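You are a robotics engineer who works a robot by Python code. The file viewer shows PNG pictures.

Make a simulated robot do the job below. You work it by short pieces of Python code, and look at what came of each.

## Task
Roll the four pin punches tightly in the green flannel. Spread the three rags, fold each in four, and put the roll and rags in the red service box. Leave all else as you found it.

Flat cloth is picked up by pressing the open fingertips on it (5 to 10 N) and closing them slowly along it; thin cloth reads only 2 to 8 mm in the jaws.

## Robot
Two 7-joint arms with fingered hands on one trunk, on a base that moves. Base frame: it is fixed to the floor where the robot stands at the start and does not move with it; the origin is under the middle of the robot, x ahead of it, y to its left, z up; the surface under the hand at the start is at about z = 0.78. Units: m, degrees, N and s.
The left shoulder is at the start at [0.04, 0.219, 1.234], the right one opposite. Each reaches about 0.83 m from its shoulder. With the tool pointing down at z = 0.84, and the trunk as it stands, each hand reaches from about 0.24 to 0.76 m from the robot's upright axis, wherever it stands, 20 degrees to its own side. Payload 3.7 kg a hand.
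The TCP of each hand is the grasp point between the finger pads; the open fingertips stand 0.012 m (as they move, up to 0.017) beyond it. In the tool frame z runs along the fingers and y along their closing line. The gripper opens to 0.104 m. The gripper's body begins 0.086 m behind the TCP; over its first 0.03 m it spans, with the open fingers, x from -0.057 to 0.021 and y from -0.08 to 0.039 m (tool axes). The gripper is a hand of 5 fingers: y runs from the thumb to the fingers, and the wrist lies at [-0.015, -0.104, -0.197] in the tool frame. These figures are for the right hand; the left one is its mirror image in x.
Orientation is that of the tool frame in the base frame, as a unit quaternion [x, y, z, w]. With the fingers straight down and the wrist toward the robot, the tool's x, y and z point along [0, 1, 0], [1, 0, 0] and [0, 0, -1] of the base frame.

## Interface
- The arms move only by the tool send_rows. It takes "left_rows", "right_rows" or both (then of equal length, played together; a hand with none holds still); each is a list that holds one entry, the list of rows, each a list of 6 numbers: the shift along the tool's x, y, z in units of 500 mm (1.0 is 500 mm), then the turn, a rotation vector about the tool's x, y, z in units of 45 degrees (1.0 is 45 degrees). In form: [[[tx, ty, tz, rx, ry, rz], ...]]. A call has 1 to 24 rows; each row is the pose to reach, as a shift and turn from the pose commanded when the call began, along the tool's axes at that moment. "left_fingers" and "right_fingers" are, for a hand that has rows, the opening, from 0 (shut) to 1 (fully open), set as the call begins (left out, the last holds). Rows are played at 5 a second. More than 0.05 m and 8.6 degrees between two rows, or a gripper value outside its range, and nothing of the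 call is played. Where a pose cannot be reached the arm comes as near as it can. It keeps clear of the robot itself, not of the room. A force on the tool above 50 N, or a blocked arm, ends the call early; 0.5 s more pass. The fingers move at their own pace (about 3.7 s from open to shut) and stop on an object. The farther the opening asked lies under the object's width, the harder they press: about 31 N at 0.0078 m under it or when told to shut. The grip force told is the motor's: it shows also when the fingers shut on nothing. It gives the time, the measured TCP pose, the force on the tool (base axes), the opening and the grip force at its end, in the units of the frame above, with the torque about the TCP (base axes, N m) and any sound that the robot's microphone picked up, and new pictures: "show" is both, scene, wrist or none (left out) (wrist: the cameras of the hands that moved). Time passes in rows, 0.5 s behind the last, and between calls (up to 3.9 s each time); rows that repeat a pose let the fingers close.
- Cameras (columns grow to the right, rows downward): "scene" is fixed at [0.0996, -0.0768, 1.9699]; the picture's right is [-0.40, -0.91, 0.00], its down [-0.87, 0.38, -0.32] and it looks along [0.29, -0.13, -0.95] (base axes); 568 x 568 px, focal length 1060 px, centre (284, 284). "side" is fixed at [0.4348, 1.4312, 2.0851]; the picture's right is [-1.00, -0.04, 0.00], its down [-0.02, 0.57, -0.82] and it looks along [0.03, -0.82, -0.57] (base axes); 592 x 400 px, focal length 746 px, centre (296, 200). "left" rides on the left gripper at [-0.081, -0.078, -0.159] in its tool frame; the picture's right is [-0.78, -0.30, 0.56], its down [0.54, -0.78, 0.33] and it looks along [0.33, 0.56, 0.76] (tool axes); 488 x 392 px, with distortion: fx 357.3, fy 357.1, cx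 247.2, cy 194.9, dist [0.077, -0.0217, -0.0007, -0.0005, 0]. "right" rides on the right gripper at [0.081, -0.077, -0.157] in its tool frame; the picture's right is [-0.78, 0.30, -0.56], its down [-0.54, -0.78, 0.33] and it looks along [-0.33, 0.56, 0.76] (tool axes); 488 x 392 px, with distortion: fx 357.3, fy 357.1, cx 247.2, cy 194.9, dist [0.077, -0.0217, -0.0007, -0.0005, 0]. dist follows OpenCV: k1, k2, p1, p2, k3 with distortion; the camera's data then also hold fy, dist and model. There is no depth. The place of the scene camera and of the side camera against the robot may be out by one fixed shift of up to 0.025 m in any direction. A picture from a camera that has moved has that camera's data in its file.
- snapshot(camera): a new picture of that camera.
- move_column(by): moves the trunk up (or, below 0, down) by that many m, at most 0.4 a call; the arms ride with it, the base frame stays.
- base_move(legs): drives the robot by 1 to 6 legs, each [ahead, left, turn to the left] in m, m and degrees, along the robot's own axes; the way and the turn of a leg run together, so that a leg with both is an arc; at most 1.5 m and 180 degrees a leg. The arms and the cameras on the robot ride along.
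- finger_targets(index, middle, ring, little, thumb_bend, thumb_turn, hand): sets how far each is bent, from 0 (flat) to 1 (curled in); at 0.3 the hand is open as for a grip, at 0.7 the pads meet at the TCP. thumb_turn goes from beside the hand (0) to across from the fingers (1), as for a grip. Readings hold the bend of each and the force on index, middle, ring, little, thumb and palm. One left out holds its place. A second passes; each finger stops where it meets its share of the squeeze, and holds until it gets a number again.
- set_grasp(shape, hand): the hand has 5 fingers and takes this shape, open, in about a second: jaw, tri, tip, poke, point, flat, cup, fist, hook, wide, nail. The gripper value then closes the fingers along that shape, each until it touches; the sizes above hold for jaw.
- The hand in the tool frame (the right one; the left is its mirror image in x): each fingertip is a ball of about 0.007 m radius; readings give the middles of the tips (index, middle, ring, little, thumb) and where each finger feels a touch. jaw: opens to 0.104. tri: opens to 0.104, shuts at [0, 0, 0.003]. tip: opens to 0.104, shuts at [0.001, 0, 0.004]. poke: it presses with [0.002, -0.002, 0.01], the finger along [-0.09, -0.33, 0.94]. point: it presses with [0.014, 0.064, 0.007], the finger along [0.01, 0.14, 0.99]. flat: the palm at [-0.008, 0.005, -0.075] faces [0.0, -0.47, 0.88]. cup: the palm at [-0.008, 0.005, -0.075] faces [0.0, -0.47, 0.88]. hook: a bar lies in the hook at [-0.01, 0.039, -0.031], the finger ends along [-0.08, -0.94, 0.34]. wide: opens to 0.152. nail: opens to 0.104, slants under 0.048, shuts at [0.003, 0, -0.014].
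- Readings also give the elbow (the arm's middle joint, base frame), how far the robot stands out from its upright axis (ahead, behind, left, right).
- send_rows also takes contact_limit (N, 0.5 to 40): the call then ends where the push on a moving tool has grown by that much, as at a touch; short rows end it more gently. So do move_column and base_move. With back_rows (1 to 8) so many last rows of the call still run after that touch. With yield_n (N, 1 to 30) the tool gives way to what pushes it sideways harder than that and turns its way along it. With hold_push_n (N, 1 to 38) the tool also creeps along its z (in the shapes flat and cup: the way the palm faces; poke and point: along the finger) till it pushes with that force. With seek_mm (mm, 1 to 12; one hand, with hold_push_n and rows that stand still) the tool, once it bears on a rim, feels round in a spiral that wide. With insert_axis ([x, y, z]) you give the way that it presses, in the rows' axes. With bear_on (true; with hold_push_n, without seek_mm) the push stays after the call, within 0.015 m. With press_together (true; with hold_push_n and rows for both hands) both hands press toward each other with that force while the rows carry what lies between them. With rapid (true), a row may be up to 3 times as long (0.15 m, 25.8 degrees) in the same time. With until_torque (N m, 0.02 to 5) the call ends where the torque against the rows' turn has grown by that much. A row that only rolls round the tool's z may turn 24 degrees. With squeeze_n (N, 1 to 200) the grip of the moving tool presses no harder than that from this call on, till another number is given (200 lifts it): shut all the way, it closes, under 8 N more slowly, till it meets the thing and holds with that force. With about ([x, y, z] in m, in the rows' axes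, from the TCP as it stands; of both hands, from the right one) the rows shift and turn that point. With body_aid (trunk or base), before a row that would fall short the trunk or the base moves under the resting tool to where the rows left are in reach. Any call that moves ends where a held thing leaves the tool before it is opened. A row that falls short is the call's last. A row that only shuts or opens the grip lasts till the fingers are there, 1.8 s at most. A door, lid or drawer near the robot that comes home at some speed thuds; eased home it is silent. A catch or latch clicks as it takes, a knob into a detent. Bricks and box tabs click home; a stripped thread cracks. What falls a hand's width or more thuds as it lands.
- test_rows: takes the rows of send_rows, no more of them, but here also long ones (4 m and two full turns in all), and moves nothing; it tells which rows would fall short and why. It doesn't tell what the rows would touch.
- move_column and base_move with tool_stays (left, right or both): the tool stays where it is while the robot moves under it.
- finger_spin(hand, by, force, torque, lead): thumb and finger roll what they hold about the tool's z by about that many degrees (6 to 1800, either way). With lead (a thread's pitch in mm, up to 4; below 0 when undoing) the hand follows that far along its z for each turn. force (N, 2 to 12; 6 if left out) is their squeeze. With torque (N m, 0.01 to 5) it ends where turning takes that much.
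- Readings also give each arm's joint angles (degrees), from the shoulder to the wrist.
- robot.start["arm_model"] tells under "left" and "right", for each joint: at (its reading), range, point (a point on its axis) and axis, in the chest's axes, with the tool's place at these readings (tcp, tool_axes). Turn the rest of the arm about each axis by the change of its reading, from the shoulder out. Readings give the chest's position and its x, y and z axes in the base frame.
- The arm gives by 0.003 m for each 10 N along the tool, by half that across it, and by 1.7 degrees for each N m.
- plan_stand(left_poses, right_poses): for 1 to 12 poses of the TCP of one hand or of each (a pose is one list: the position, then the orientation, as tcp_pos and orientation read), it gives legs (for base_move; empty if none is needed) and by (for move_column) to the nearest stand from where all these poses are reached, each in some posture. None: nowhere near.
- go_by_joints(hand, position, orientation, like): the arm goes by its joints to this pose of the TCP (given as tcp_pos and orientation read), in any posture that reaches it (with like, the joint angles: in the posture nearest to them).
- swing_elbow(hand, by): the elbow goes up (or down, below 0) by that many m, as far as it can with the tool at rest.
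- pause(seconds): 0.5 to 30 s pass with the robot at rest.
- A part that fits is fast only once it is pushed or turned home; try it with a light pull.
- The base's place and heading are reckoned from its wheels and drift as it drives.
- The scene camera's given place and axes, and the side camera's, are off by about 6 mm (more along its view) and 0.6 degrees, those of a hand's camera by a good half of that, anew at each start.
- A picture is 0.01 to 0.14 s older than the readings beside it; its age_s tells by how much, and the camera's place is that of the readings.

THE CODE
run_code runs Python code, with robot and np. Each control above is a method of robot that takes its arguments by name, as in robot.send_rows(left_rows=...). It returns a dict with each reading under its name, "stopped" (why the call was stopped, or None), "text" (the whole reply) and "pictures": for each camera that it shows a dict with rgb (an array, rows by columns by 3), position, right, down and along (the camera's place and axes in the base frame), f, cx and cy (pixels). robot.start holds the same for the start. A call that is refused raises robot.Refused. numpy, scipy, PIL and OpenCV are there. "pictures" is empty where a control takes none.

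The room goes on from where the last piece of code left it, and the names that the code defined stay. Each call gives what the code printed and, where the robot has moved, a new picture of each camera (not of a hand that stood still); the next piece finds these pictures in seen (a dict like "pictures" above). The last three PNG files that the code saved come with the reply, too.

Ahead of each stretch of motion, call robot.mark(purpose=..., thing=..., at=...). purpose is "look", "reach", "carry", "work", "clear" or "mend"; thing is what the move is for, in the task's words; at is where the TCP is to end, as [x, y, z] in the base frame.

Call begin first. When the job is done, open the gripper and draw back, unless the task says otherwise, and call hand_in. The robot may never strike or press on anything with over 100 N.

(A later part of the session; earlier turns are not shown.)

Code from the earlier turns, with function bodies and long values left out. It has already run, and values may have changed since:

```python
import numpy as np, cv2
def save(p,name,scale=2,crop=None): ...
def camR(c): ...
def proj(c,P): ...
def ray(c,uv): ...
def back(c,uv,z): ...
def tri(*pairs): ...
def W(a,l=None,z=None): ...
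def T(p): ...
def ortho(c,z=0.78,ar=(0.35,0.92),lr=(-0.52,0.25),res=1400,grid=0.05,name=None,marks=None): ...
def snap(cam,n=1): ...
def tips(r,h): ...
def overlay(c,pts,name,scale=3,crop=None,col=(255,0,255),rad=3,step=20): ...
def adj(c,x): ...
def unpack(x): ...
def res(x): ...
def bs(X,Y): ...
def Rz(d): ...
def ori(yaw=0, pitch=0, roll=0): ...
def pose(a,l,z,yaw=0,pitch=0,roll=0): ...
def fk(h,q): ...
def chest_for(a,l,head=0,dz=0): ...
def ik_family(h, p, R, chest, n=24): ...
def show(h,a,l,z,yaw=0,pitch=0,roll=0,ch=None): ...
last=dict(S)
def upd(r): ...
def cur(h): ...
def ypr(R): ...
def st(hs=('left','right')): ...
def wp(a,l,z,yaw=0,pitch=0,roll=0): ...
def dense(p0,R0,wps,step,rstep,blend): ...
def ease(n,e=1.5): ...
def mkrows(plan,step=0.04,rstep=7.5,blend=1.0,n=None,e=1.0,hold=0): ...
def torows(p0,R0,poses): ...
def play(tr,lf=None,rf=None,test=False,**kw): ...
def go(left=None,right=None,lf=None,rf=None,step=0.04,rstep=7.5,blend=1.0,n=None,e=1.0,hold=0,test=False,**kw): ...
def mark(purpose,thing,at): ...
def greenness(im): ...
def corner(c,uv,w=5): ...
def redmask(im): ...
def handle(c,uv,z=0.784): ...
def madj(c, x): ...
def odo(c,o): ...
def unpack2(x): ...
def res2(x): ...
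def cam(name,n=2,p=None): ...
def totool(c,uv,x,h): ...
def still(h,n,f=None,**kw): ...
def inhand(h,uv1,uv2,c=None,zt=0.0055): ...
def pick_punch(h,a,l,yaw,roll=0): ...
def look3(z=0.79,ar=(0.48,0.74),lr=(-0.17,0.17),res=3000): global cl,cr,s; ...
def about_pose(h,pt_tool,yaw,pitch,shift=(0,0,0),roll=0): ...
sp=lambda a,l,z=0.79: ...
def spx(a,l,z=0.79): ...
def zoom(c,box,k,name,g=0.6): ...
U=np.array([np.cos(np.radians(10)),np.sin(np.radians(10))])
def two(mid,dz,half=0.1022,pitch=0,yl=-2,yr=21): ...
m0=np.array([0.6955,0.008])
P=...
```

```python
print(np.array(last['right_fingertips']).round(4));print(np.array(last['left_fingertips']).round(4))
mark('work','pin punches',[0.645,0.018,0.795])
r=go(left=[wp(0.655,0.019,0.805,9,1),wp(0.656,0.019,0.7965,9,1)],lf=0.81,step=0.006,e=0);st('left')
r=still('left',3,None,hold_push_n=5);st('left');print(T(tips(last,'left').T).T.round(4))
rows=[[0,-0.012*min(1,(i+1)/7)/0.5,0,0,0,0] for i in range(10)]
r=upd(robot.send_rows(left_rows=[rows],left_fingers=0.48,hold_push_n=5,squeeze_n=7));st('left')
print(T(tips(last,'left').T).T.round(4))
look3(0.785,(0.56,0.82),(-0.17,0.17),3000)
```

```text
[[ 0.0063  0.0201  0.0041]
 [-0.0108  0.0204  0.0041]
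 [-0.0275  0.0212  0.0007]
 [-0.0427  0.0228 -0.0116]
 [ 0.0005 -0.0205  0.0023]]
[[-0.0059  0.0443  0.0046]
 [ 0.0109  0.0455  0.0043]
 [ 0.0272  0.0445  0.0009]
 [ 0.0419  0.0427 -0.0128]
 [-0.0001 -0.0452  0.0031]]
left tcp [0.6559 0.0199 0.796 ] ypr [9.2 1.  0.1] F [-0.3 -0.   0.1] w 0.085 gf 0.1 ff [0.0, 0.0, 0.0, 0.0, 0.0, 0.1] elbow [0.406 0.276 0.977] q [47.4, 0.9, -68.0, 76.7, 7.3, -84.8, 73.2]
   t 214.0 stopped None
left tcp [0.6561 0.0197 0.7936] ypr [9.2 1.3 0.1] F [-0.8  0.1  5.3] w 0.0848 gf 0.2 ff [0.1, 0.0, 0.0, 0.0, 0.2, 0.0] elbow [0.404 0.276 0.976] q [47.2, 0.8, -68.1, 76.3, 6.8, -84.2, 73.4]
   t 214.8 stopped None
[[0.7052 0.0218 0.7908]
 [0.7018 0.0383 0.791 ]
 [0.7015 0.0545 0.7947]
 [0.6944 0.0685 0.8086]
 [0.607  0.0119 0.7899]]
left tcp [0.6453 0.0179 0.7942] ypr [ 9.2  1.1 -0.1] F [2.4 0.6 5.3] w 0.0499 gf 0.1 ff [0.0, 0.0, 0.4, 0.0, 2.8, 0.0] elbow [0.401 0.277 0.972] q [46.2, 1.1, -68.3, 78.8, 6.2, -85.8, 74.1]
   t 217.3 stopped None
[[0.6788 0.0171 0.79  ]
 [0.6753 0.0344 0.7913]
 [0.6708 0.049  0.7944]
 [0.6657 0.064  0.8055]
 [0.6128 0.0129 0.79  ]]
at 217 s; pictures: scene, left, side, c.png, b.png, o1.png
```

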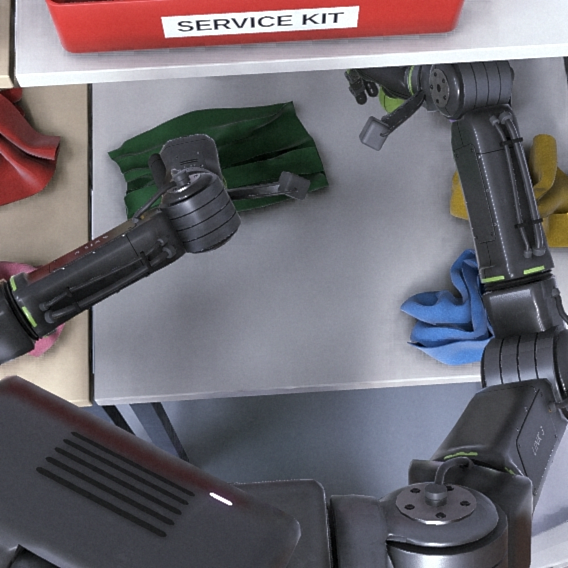

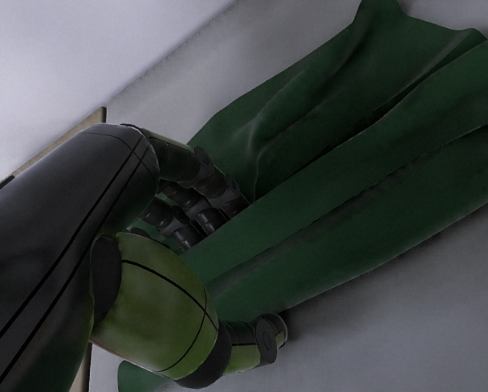

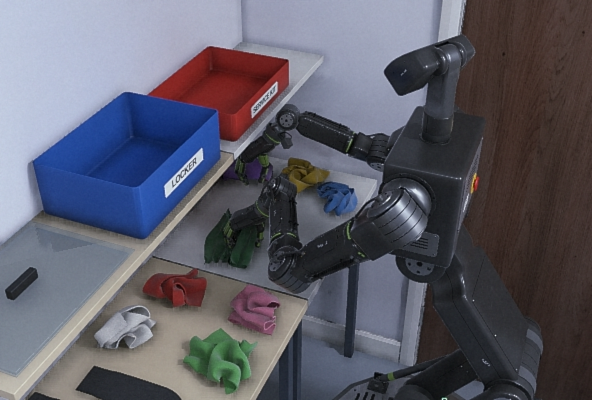

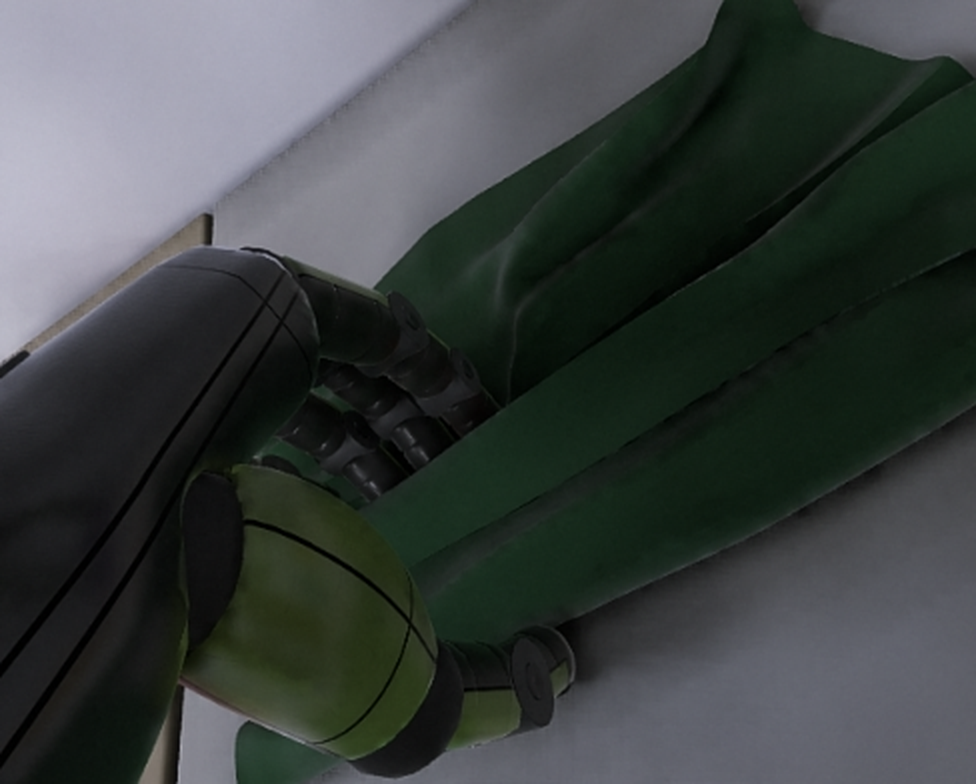

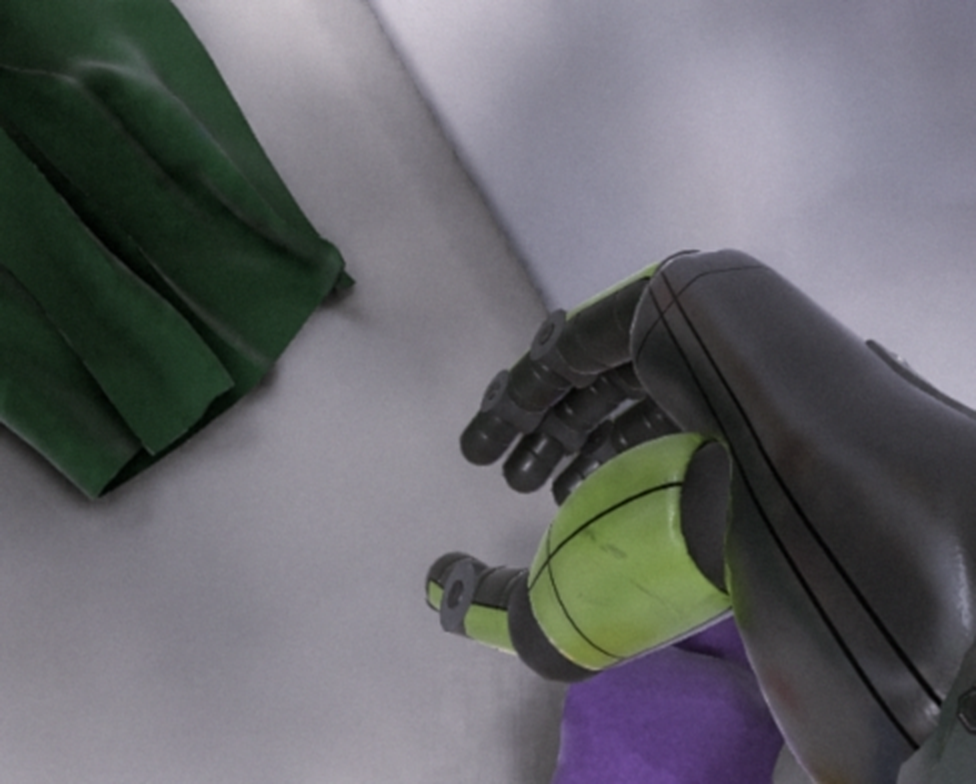

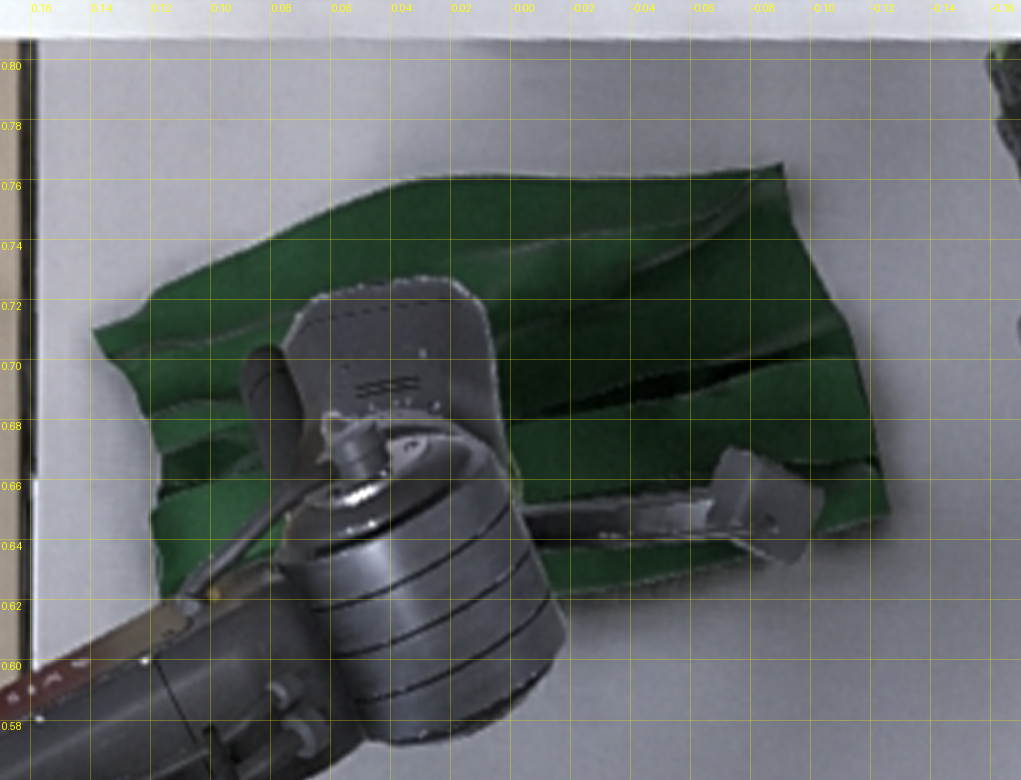

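```python
th=tips(last,'left')[4]
def thumb_pose(pitch,y,dz=-0.0005):
    R=ori(9,pitch);return (th+np.array([0,0,dz])-R@np.array([0,y,0.003]),R)
ps=[thumb_pose(1,-0.032)]*2+[thumb_pose(p,y) for p,y in [(3,-0.0315),(5,-0.031),(7,-0.030),(9,-0.029),(11,-0.027),(12.5,-0.0255),(13.5,-0.0245)]]+[thumb_pose(13.5,-0.0245)]*4
r=play({'left':ps},lf=0.33,squeeze_n=7);st('left')
print(T(tips(last,'left').T).T.round(4))
look3(0.785,(0.56,0.82),(-0.17,0.17),3000)
```

```text
left tcp [0.6354 0.0156 0.8004] ypr [ 8.9 13.7 -0.1] F [1.2 0.5 9.7] w 0.0411 gf 6.3 ff [0.0, 0.0, 0.0, 0.0, 5.8, 0.0] elbow [0.388 0.286 0.958] q [43.2, 2.7, -74.6, 85.1, -8.0, -86.8, 81.3]
   t 220.4 stopped None
[[0.6656 0.0141 0.8032]
 [0.6643 0.0312 0.8022]
 [0.6559 0.0459 0.8062]
 [0.6491 0.0613 0.817 ]
 [0.61   0.0118 0.7911]]
at 220 s; pictures: scene, left, side, c.png, b.png, o1.png
```

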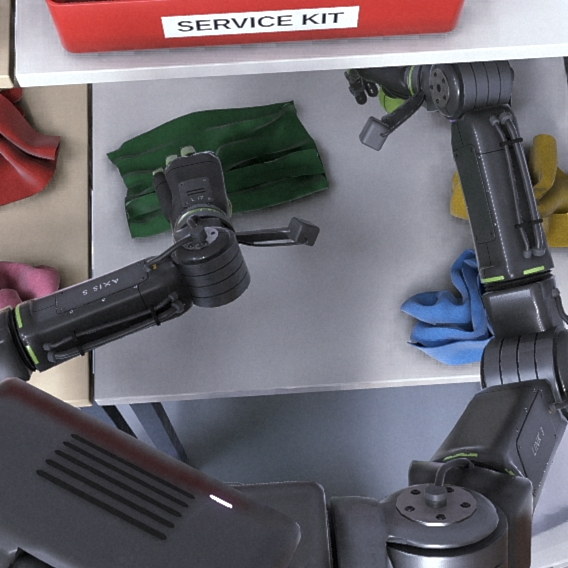

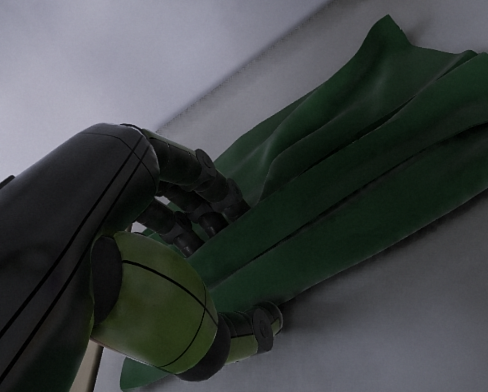

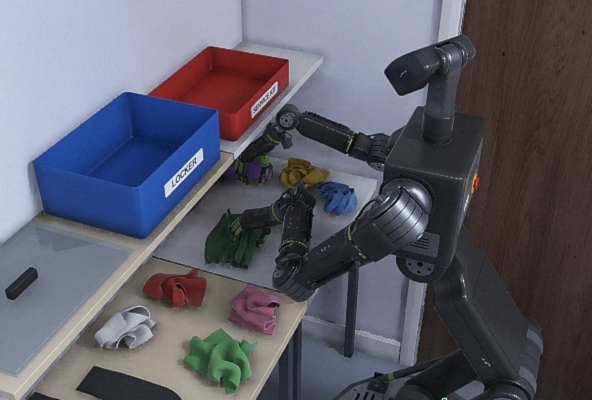

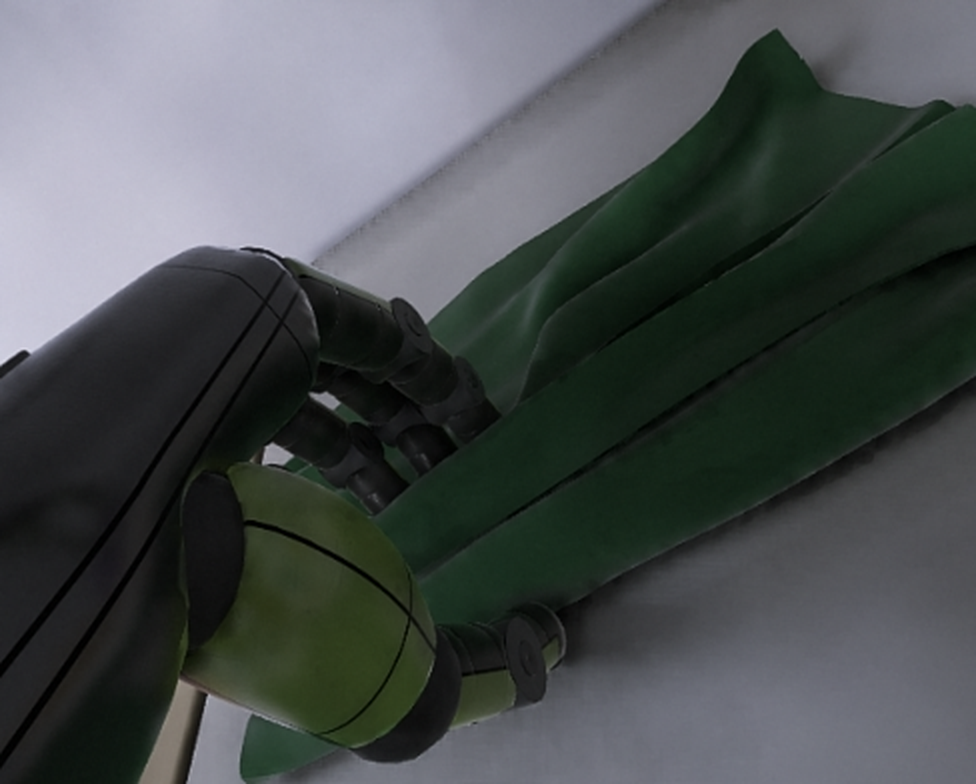

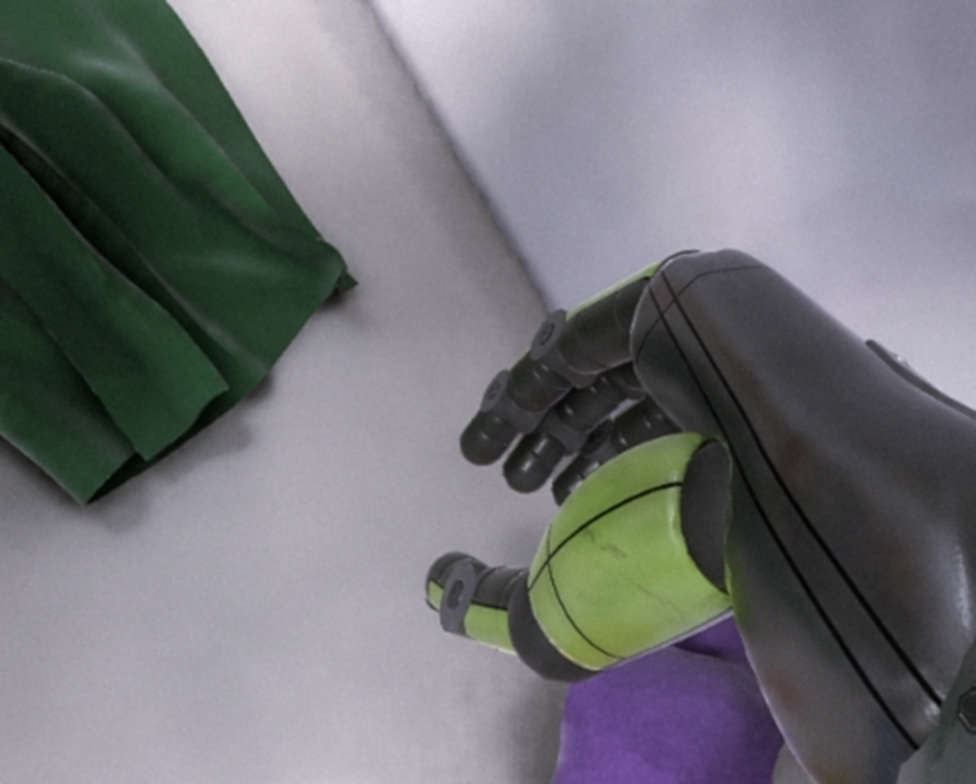

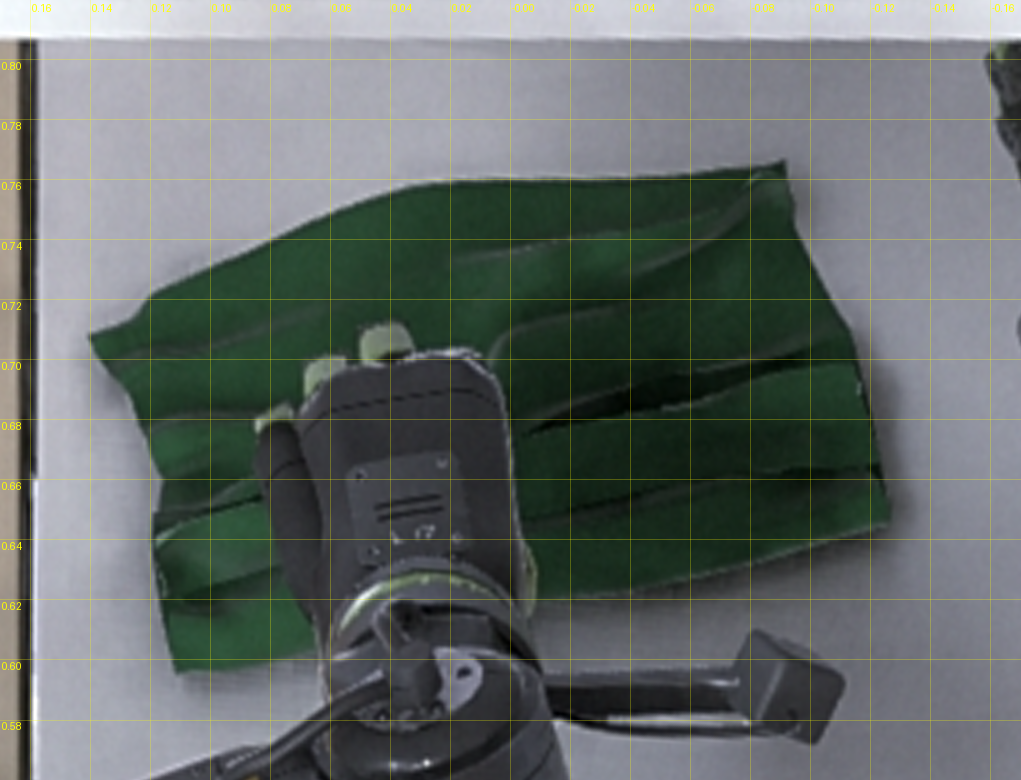

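```python
print([k for k in last if k.startswith('left')])
for k in last:
    if 'orque' in k or 'touch' in k: print(k,last[k])
print(T(last['left_torque']).round(3) if 'left_torque' in last else '')
sd4=cam('side',10);zoom(sd4,(195,200,275,280),12,'o1.png',0.5)
cl4=cam('left',8);zoom(cl4,(170,60,488,340),3.5,'c.png',0.5)
cr4=cam('right',8);zoom(cr4,(0,0,200,270),4,'b.png',0.5)
```

```text
['left_tcp_pos', 'left_orientation', 'left_force', 'left_torque', 'left_grip_width', 'left_grasp_force', 'left_shape', 'left_bend', 'left_finger forces', 'left_fingertips', 'left_joint angles', 'left_elbow', "left joints allow a turn about the tool's z of", 'left_mean force', 'left_touch']
left_torque [-0.01, 0.03, -0.02]
right_torque [-0.05, 0.01, -0.01]
right_touch [None, None, None, None, [0.0013, -0.012, 0.0132]]
left_touch [None, None, None, None, [-0.0045, -0.0292, 0.0116]]
[-0.02   0.025 -0.02 ]
at 220 s; pictures: o1.png, c.png, b.png
```

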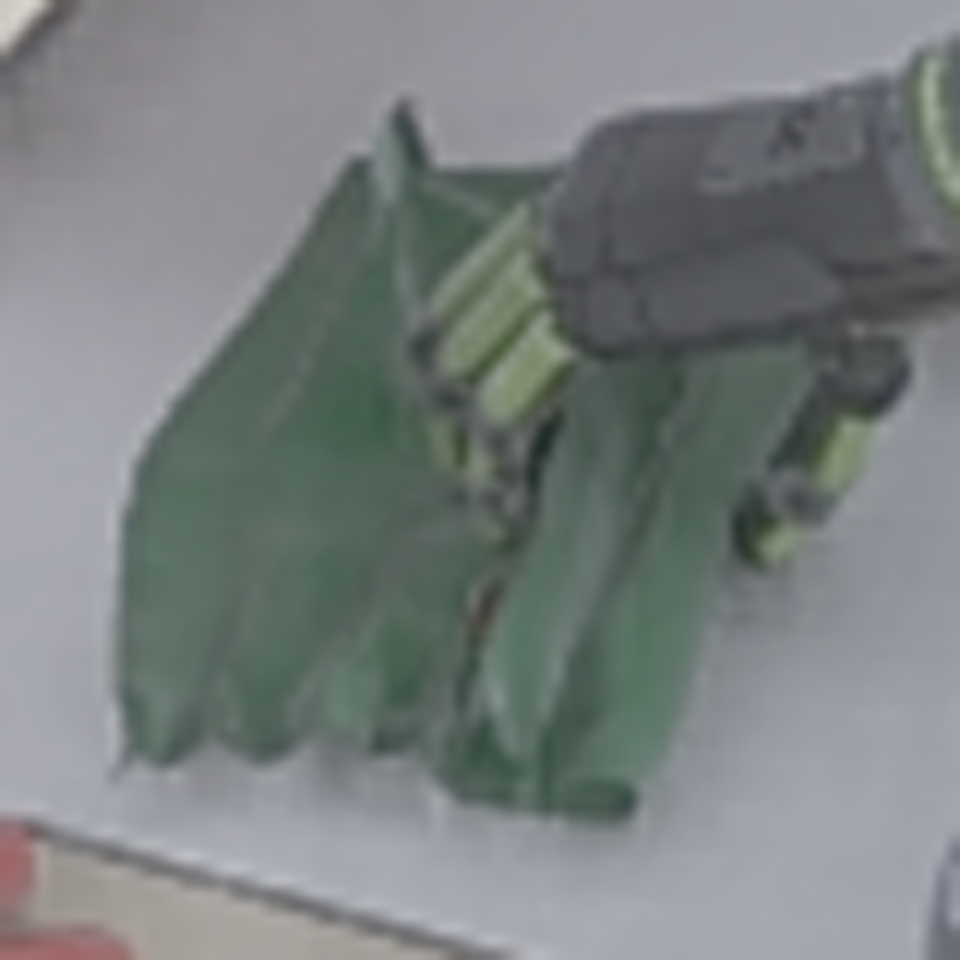

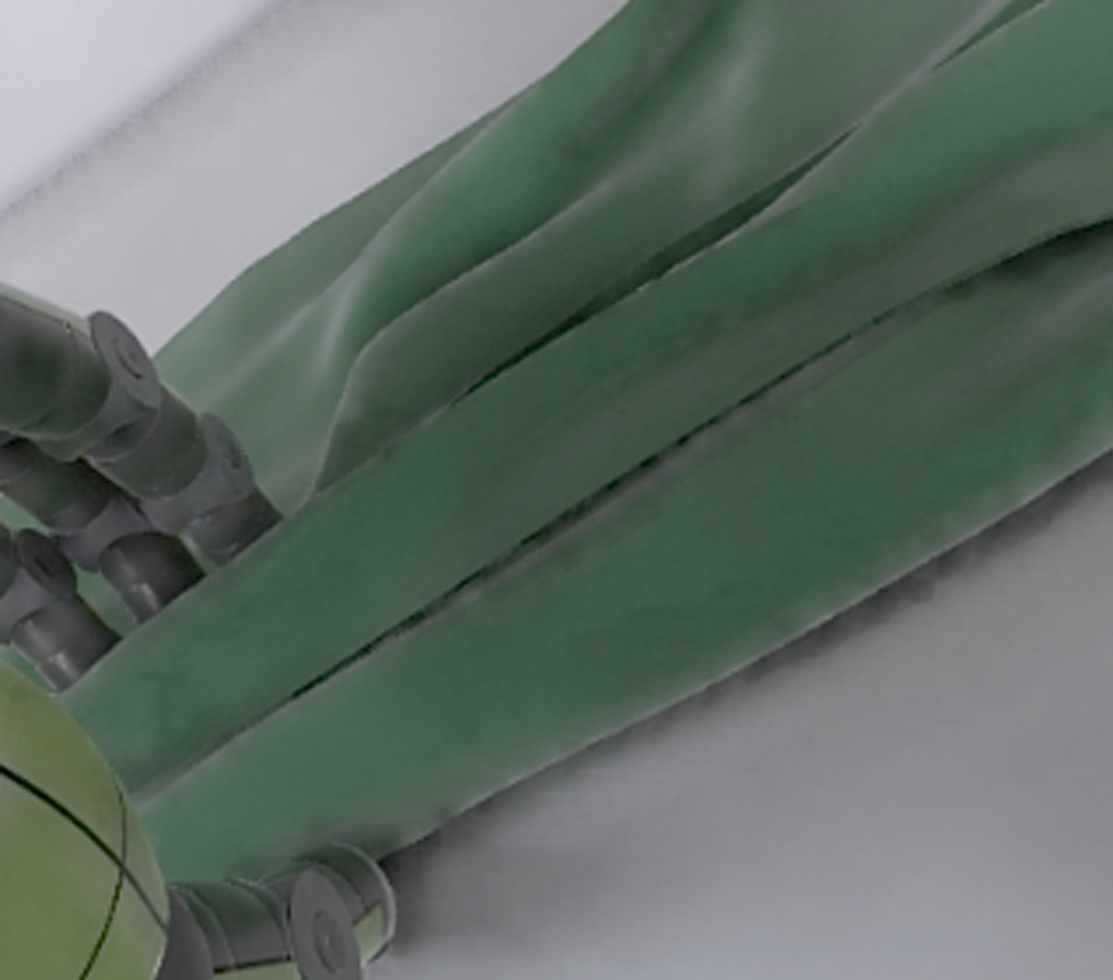

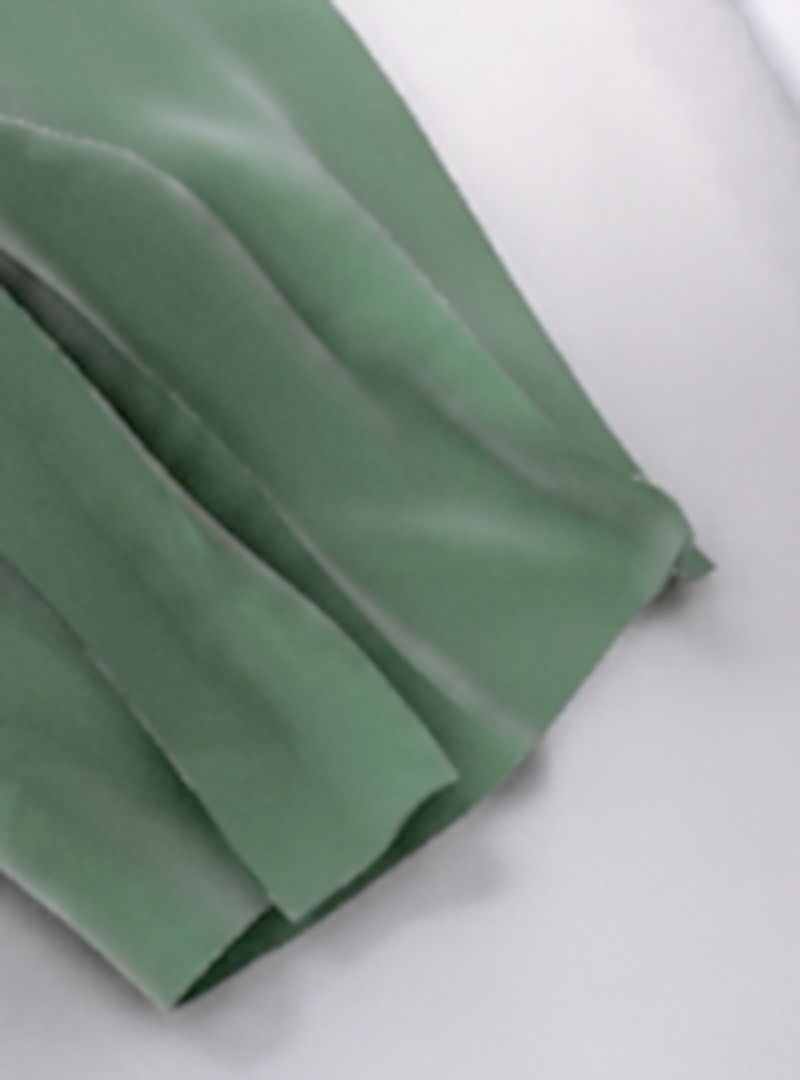

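```python
sd4=cam('side',16)
im=sd4['rgb'].astype(float);sub=im[240:262,228:244];red=sub[...,0]-sub[...,1]
np.set_printoptions(linewidth=200);print(red.round(0).astype(int))
tp=tips(last,'left');print(proj(sd4,tp).round(1))
for nm,p in dict(bench=(0.6505,0.075,0.787),bench2=(0.6555,0.045,0.787),up=(0.643,0.075,0.798),up2=(0.648,0.045,0.798)).items(): print(nm,proj(sd4,np.array([W(*p)])).round(1))
overlay(sd4,tp,'o1.png',12,crop=(205,215,275,275),step=10)
```

```text
[[-12 -10 -10  -7  -6  -5  -6  -6  -4  -2  -2  -5  -9 -12 -12 -12]
 [-11 -11 -10  -9  -7  -5  -4  -4  -3  -3  -3  -4  -9 -13 -14 -13]
 [-10 -10 -10  -9  -8  -6  -6  -5  -4  -3  -4  -5  -9 -13 -14 -13]
 [-10 -10  -9  -9  -9  -7  -7  -6  -6  -4  -5  -7 -10 -14 -15 -13]
 [ -9  -9  -8  -8  -9  -9  -9  -8  -8  -6  -6  -9 -12 -15 -15 -13]
 [ -8  -8  -8 -10 -11 -11 -11  -9  -8  -7  -9 -11 -15 -16 -15 -13]
 [ -8  -9 -11 -12 -12 -12 -11 -10  -8  -7 -11 -14 -16 -16 -14 -13]
 [ -9 -11 -12 -14 -15 -14 -12  -9  -7  -8 -12 -15 -17 -16 -14 -12]
 [-11 -13 -15 -16 -15 -13 -10  -7  -6  -9 -15 -17 -18 -16 -14 -12]
 [-13 -14 -15 -15 -15 -11  -7  -3  -4 -11 -17 -19 -18 -16 -13 -12]
 [-14 -14 -15 -16 -14 -10  -3   0  -5 -13 -19 -20 -18 -16 -13 -12]
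 [-15 -15 -14 -14 -12  -7  -1  -1  -9 -17 -21 -20 -18 -14 -12 -11]
 [-16 -16 -14 -13 -12  -7  -2  -4 -12 -19 -21 -21 -19 -15 -12 -11]
 [-16 -15 -14 -12 -12  -9  -6  -9 -16 -21 -22 -21 -18 -14 -12 -12]
 [-16 -15 -14 -12 -11 -10  -9 -12 -17 -21 -22 -20 -18 -14 -12 -12]
 [-16 -15 -13 -11 -11 -10 -11 -14 -17 -20 -21 -20 -17 -14 -13 -12]
 [-16 -14 -11 -10  -9 -10 -12 -14 -17 -19 -20 -19 -17 -14 -12 -13]
 [-14 -12 -11  -9  -9  -9 -11 -14 -16 -18 -20 -18 -17 -14 -13 -12]
 [-12 -11 -10  -8  -9  -9 -11 -13 -16 -17 -18 -18 -16 -14 -13 -11]
 [-11  -9  -9  -9  -9  -9 -11 -12 -14 -17 -17 -17 -15 -14 -12 -11]
 [ -9  -9  -9 -10  -8 -10 -10 -12 -15 -16 -16 -16 -14 -13 -12 -11]
 [ -9  -9 -10 -10 -10 -11 -11 -13 -14 -15 -16 -15 -14 -13 -12 -11]]
[[239.5 235. ]
 [237.3 238.9]
 [237.7 241.5]
 [237.3 242.2]
 [258.2 242.7]]
bench [[235.1 253.6]]
bench2 [[238.2 246.8]]
up [[237.4 251.1]]
up2 [[240.5 244.4]]
at 220 s; pictures: o1.png
```

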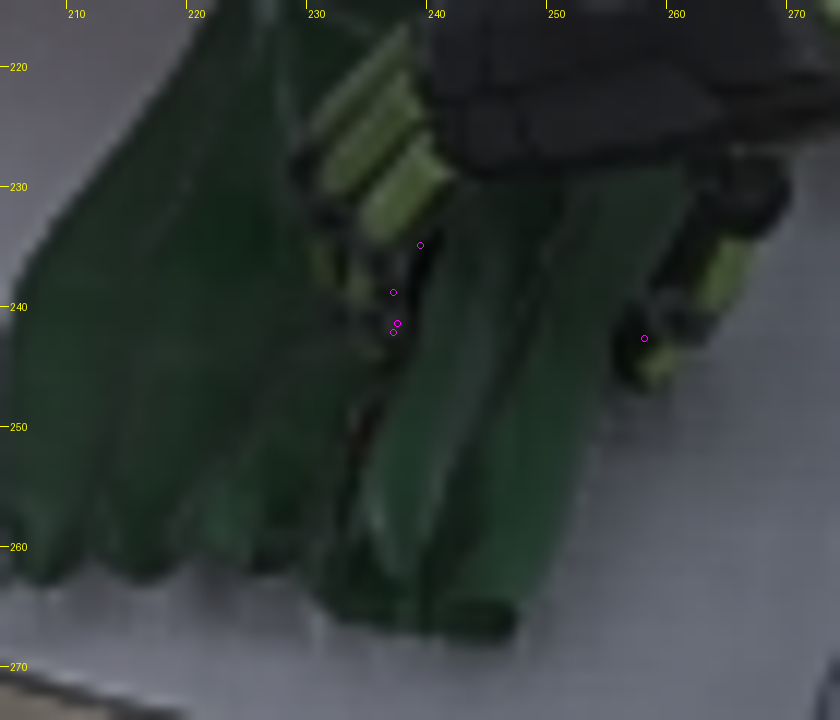

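```python
mark('mend','pin punches',[0.645,0.018,0.795])
th=tips(last,'left')[4]+W(-0.001,0,0)
ps=[thumb_pose(p,y,dz) for p,y,dz in [(13,-0.031,0.001),(11,-0.034,0.001),(7,-0.0365,0.001),(3,-0.037,0.0005),(0.5,-0.037,0.0003)]]
r=play({'left':ps},lf=0.57);st('left')
rows=[[0,-0.005*min(1,(i+1)/5)/0.5,0,0,0,0] for i in range(9)]
r=upd(robot.send_rows(left_rows=[rows],left_fingers=0.33,hold_push_n=6,squeeze_n=7));st('left')
print(T(tips(last,'left').T).T.round(4),T(last['left_torque']).round(3))
look3(0.785,(0.56,0.82),(-0.17,0.17),3000)
```

```text
left tcp [0.6457 0.0176 0.7939] ypr [ 9.1  0.7 -0.1] F [0.6 0.5 6.5] w 0.0642 gf 0.8 ff [0.2, 0.0, 0.0, 0.0, 0.0, 0.0] elbow [0.399 0.276 0.97 ] q [45.7, 0.7, -67.1, 78.3, 5.8, -85.7, 72.9]
   t 221.9 stopped None
left tcp [0.6413 0.0167 0.7941] ypr [ 9.1  0.7 -0.1] F [2.9 0.2 6.1] w 0.0481 gf 6.9 ff [0.1, 0.0, 0.1, 0.0, 1.2, 0.0] elbow [0.397 0.276 0.968] q [45.2, 0.8, -67.2, 79.3, 5.4, -86.4, 73.2]
   t 224.2 stopped None
[[0.6739 0.0161 0.7906]
 [0.669  0.0323 0.7898]
 [0.6645 0.0484 0.7939]
 [0.66   0.0628 0.8062]
 [0.6069 0.0095 0.791 ]] [-0.009 -0.121  0.   ]
at 224 s; pictures: scene, left, side, c.png, b.png, o1.png
```

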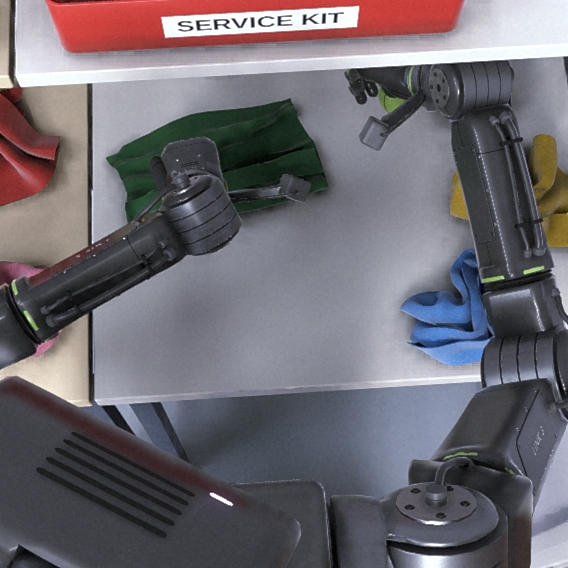

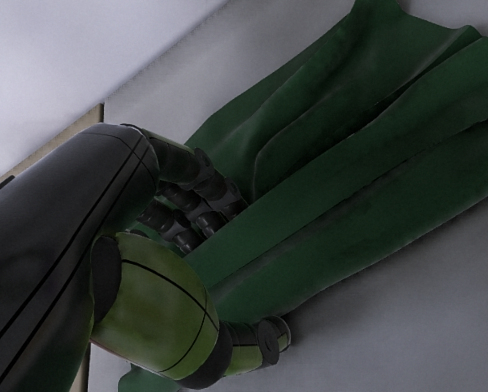

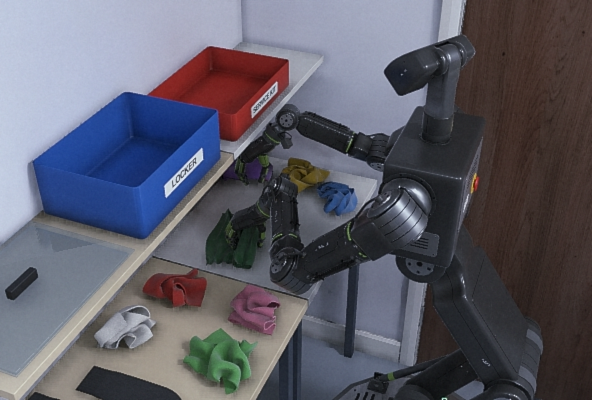

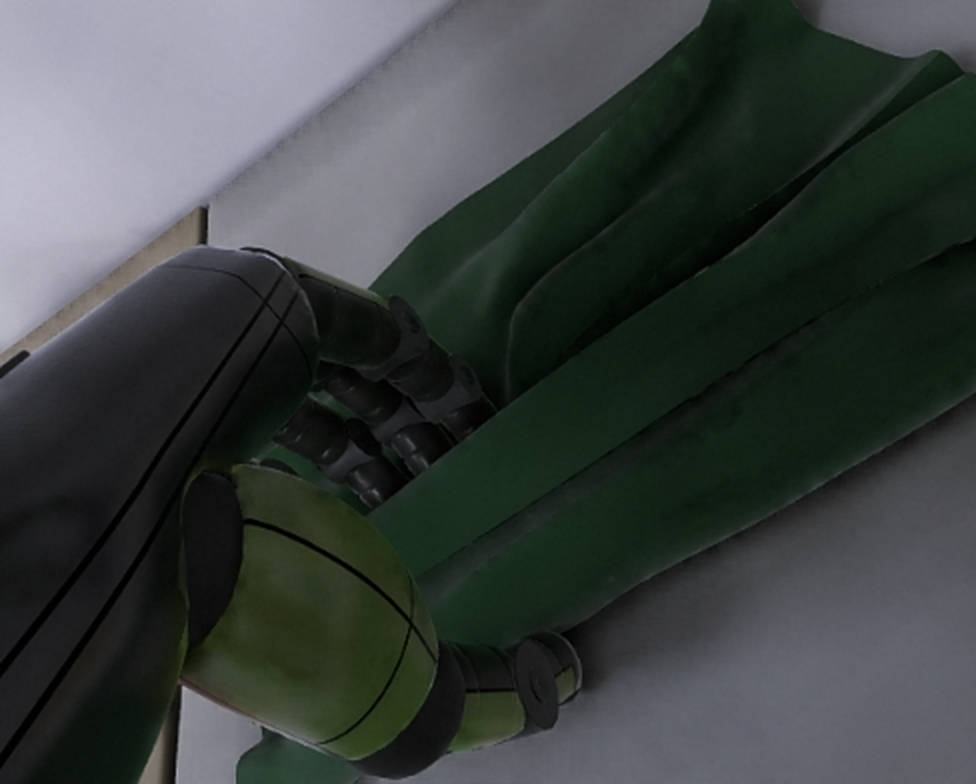

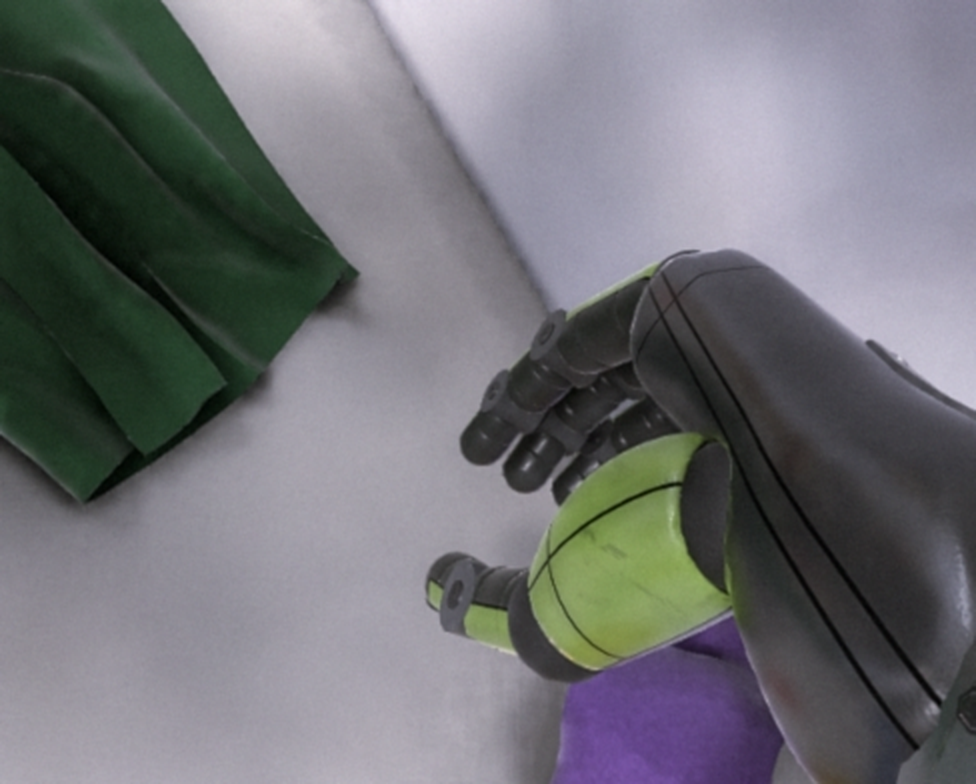

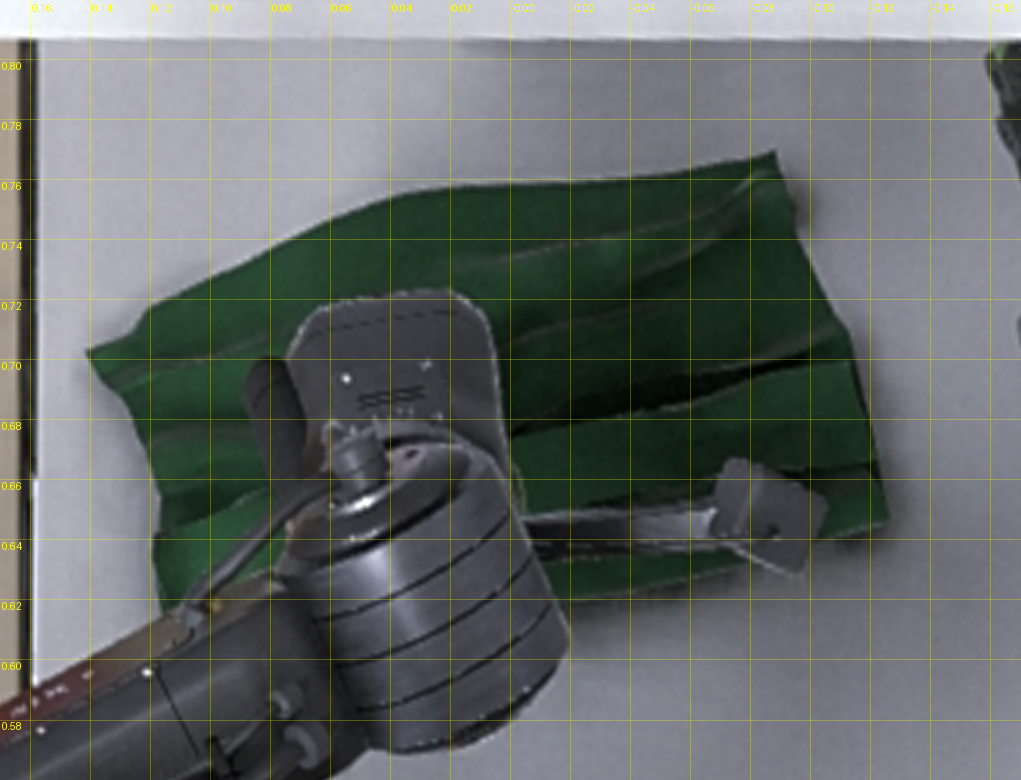

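```python
mark('work','pin punches',[0.645,0.018,0.80])
tp=tips(last,'left');fp=(tp[0]+tp[1])/2
ft=np.array(last['left_fingertips']);fm=(ft[0]+ft[1])/2;print(fm)
def fing_pose(pitch,y,dz=-0.001):
    R=ori(9,pitch);return (fp+np.array([0,0,dz])-R@np.array([fm[0],y,fm[2]]),R)
ps=[fing_pose(p,y) for p,y in [(-0.8,fm[1]),(-2.3,fm[1]),(-3.8,fm[1]-0.0003),(-5.3,fm[1]-0.0007),(-6.8,fm[1]-0.0012),(-8,fm[1]-0.002)]];ps+=[ps[-1]]*3
r=play({'left':ps},lf=0.30,squeeze_n=7);st('left')
print(T(tips(last,'left').T).T.round(4),T(last['left_torque']).round(3))
cl4=cam('left',8);zoom(cl4,(170,110,488,390),3.5,'c.png',0.5)
sd4=cam('side',12);zoom(sd4,(195,200,275,280),12,'o1.png',0.5)
```

```text
[0.0026 0.0309 0.0043]
left tcp [0.6445 0.0174 0.7982] ypr [ 8.9 -7.7 -0. ] F [2.1 1.  8.5] w 0.0452 gf 4.6 ff [1.2, 0.1, 0.0, 0.0, 0.3, 0.0] elbow [0.406 0.268 0.98 ] q [47.6, -0.9, -62.6, 74.2, 13.9, -87.5, 67.3]
   t 226.1 stopped None
[[0.6728 0.0155 0.7902]
 [0.6707 0.0338 0.7903]
 [0.6669 0.049  0.7945]
 [0.6643 0.0643 0.8066]
 [0.6121 0.0123 0.7996]] [-0.016 -0.273  0.02 ]
at 226 s; pictures: scene, left, side, c.png, o1.png
```

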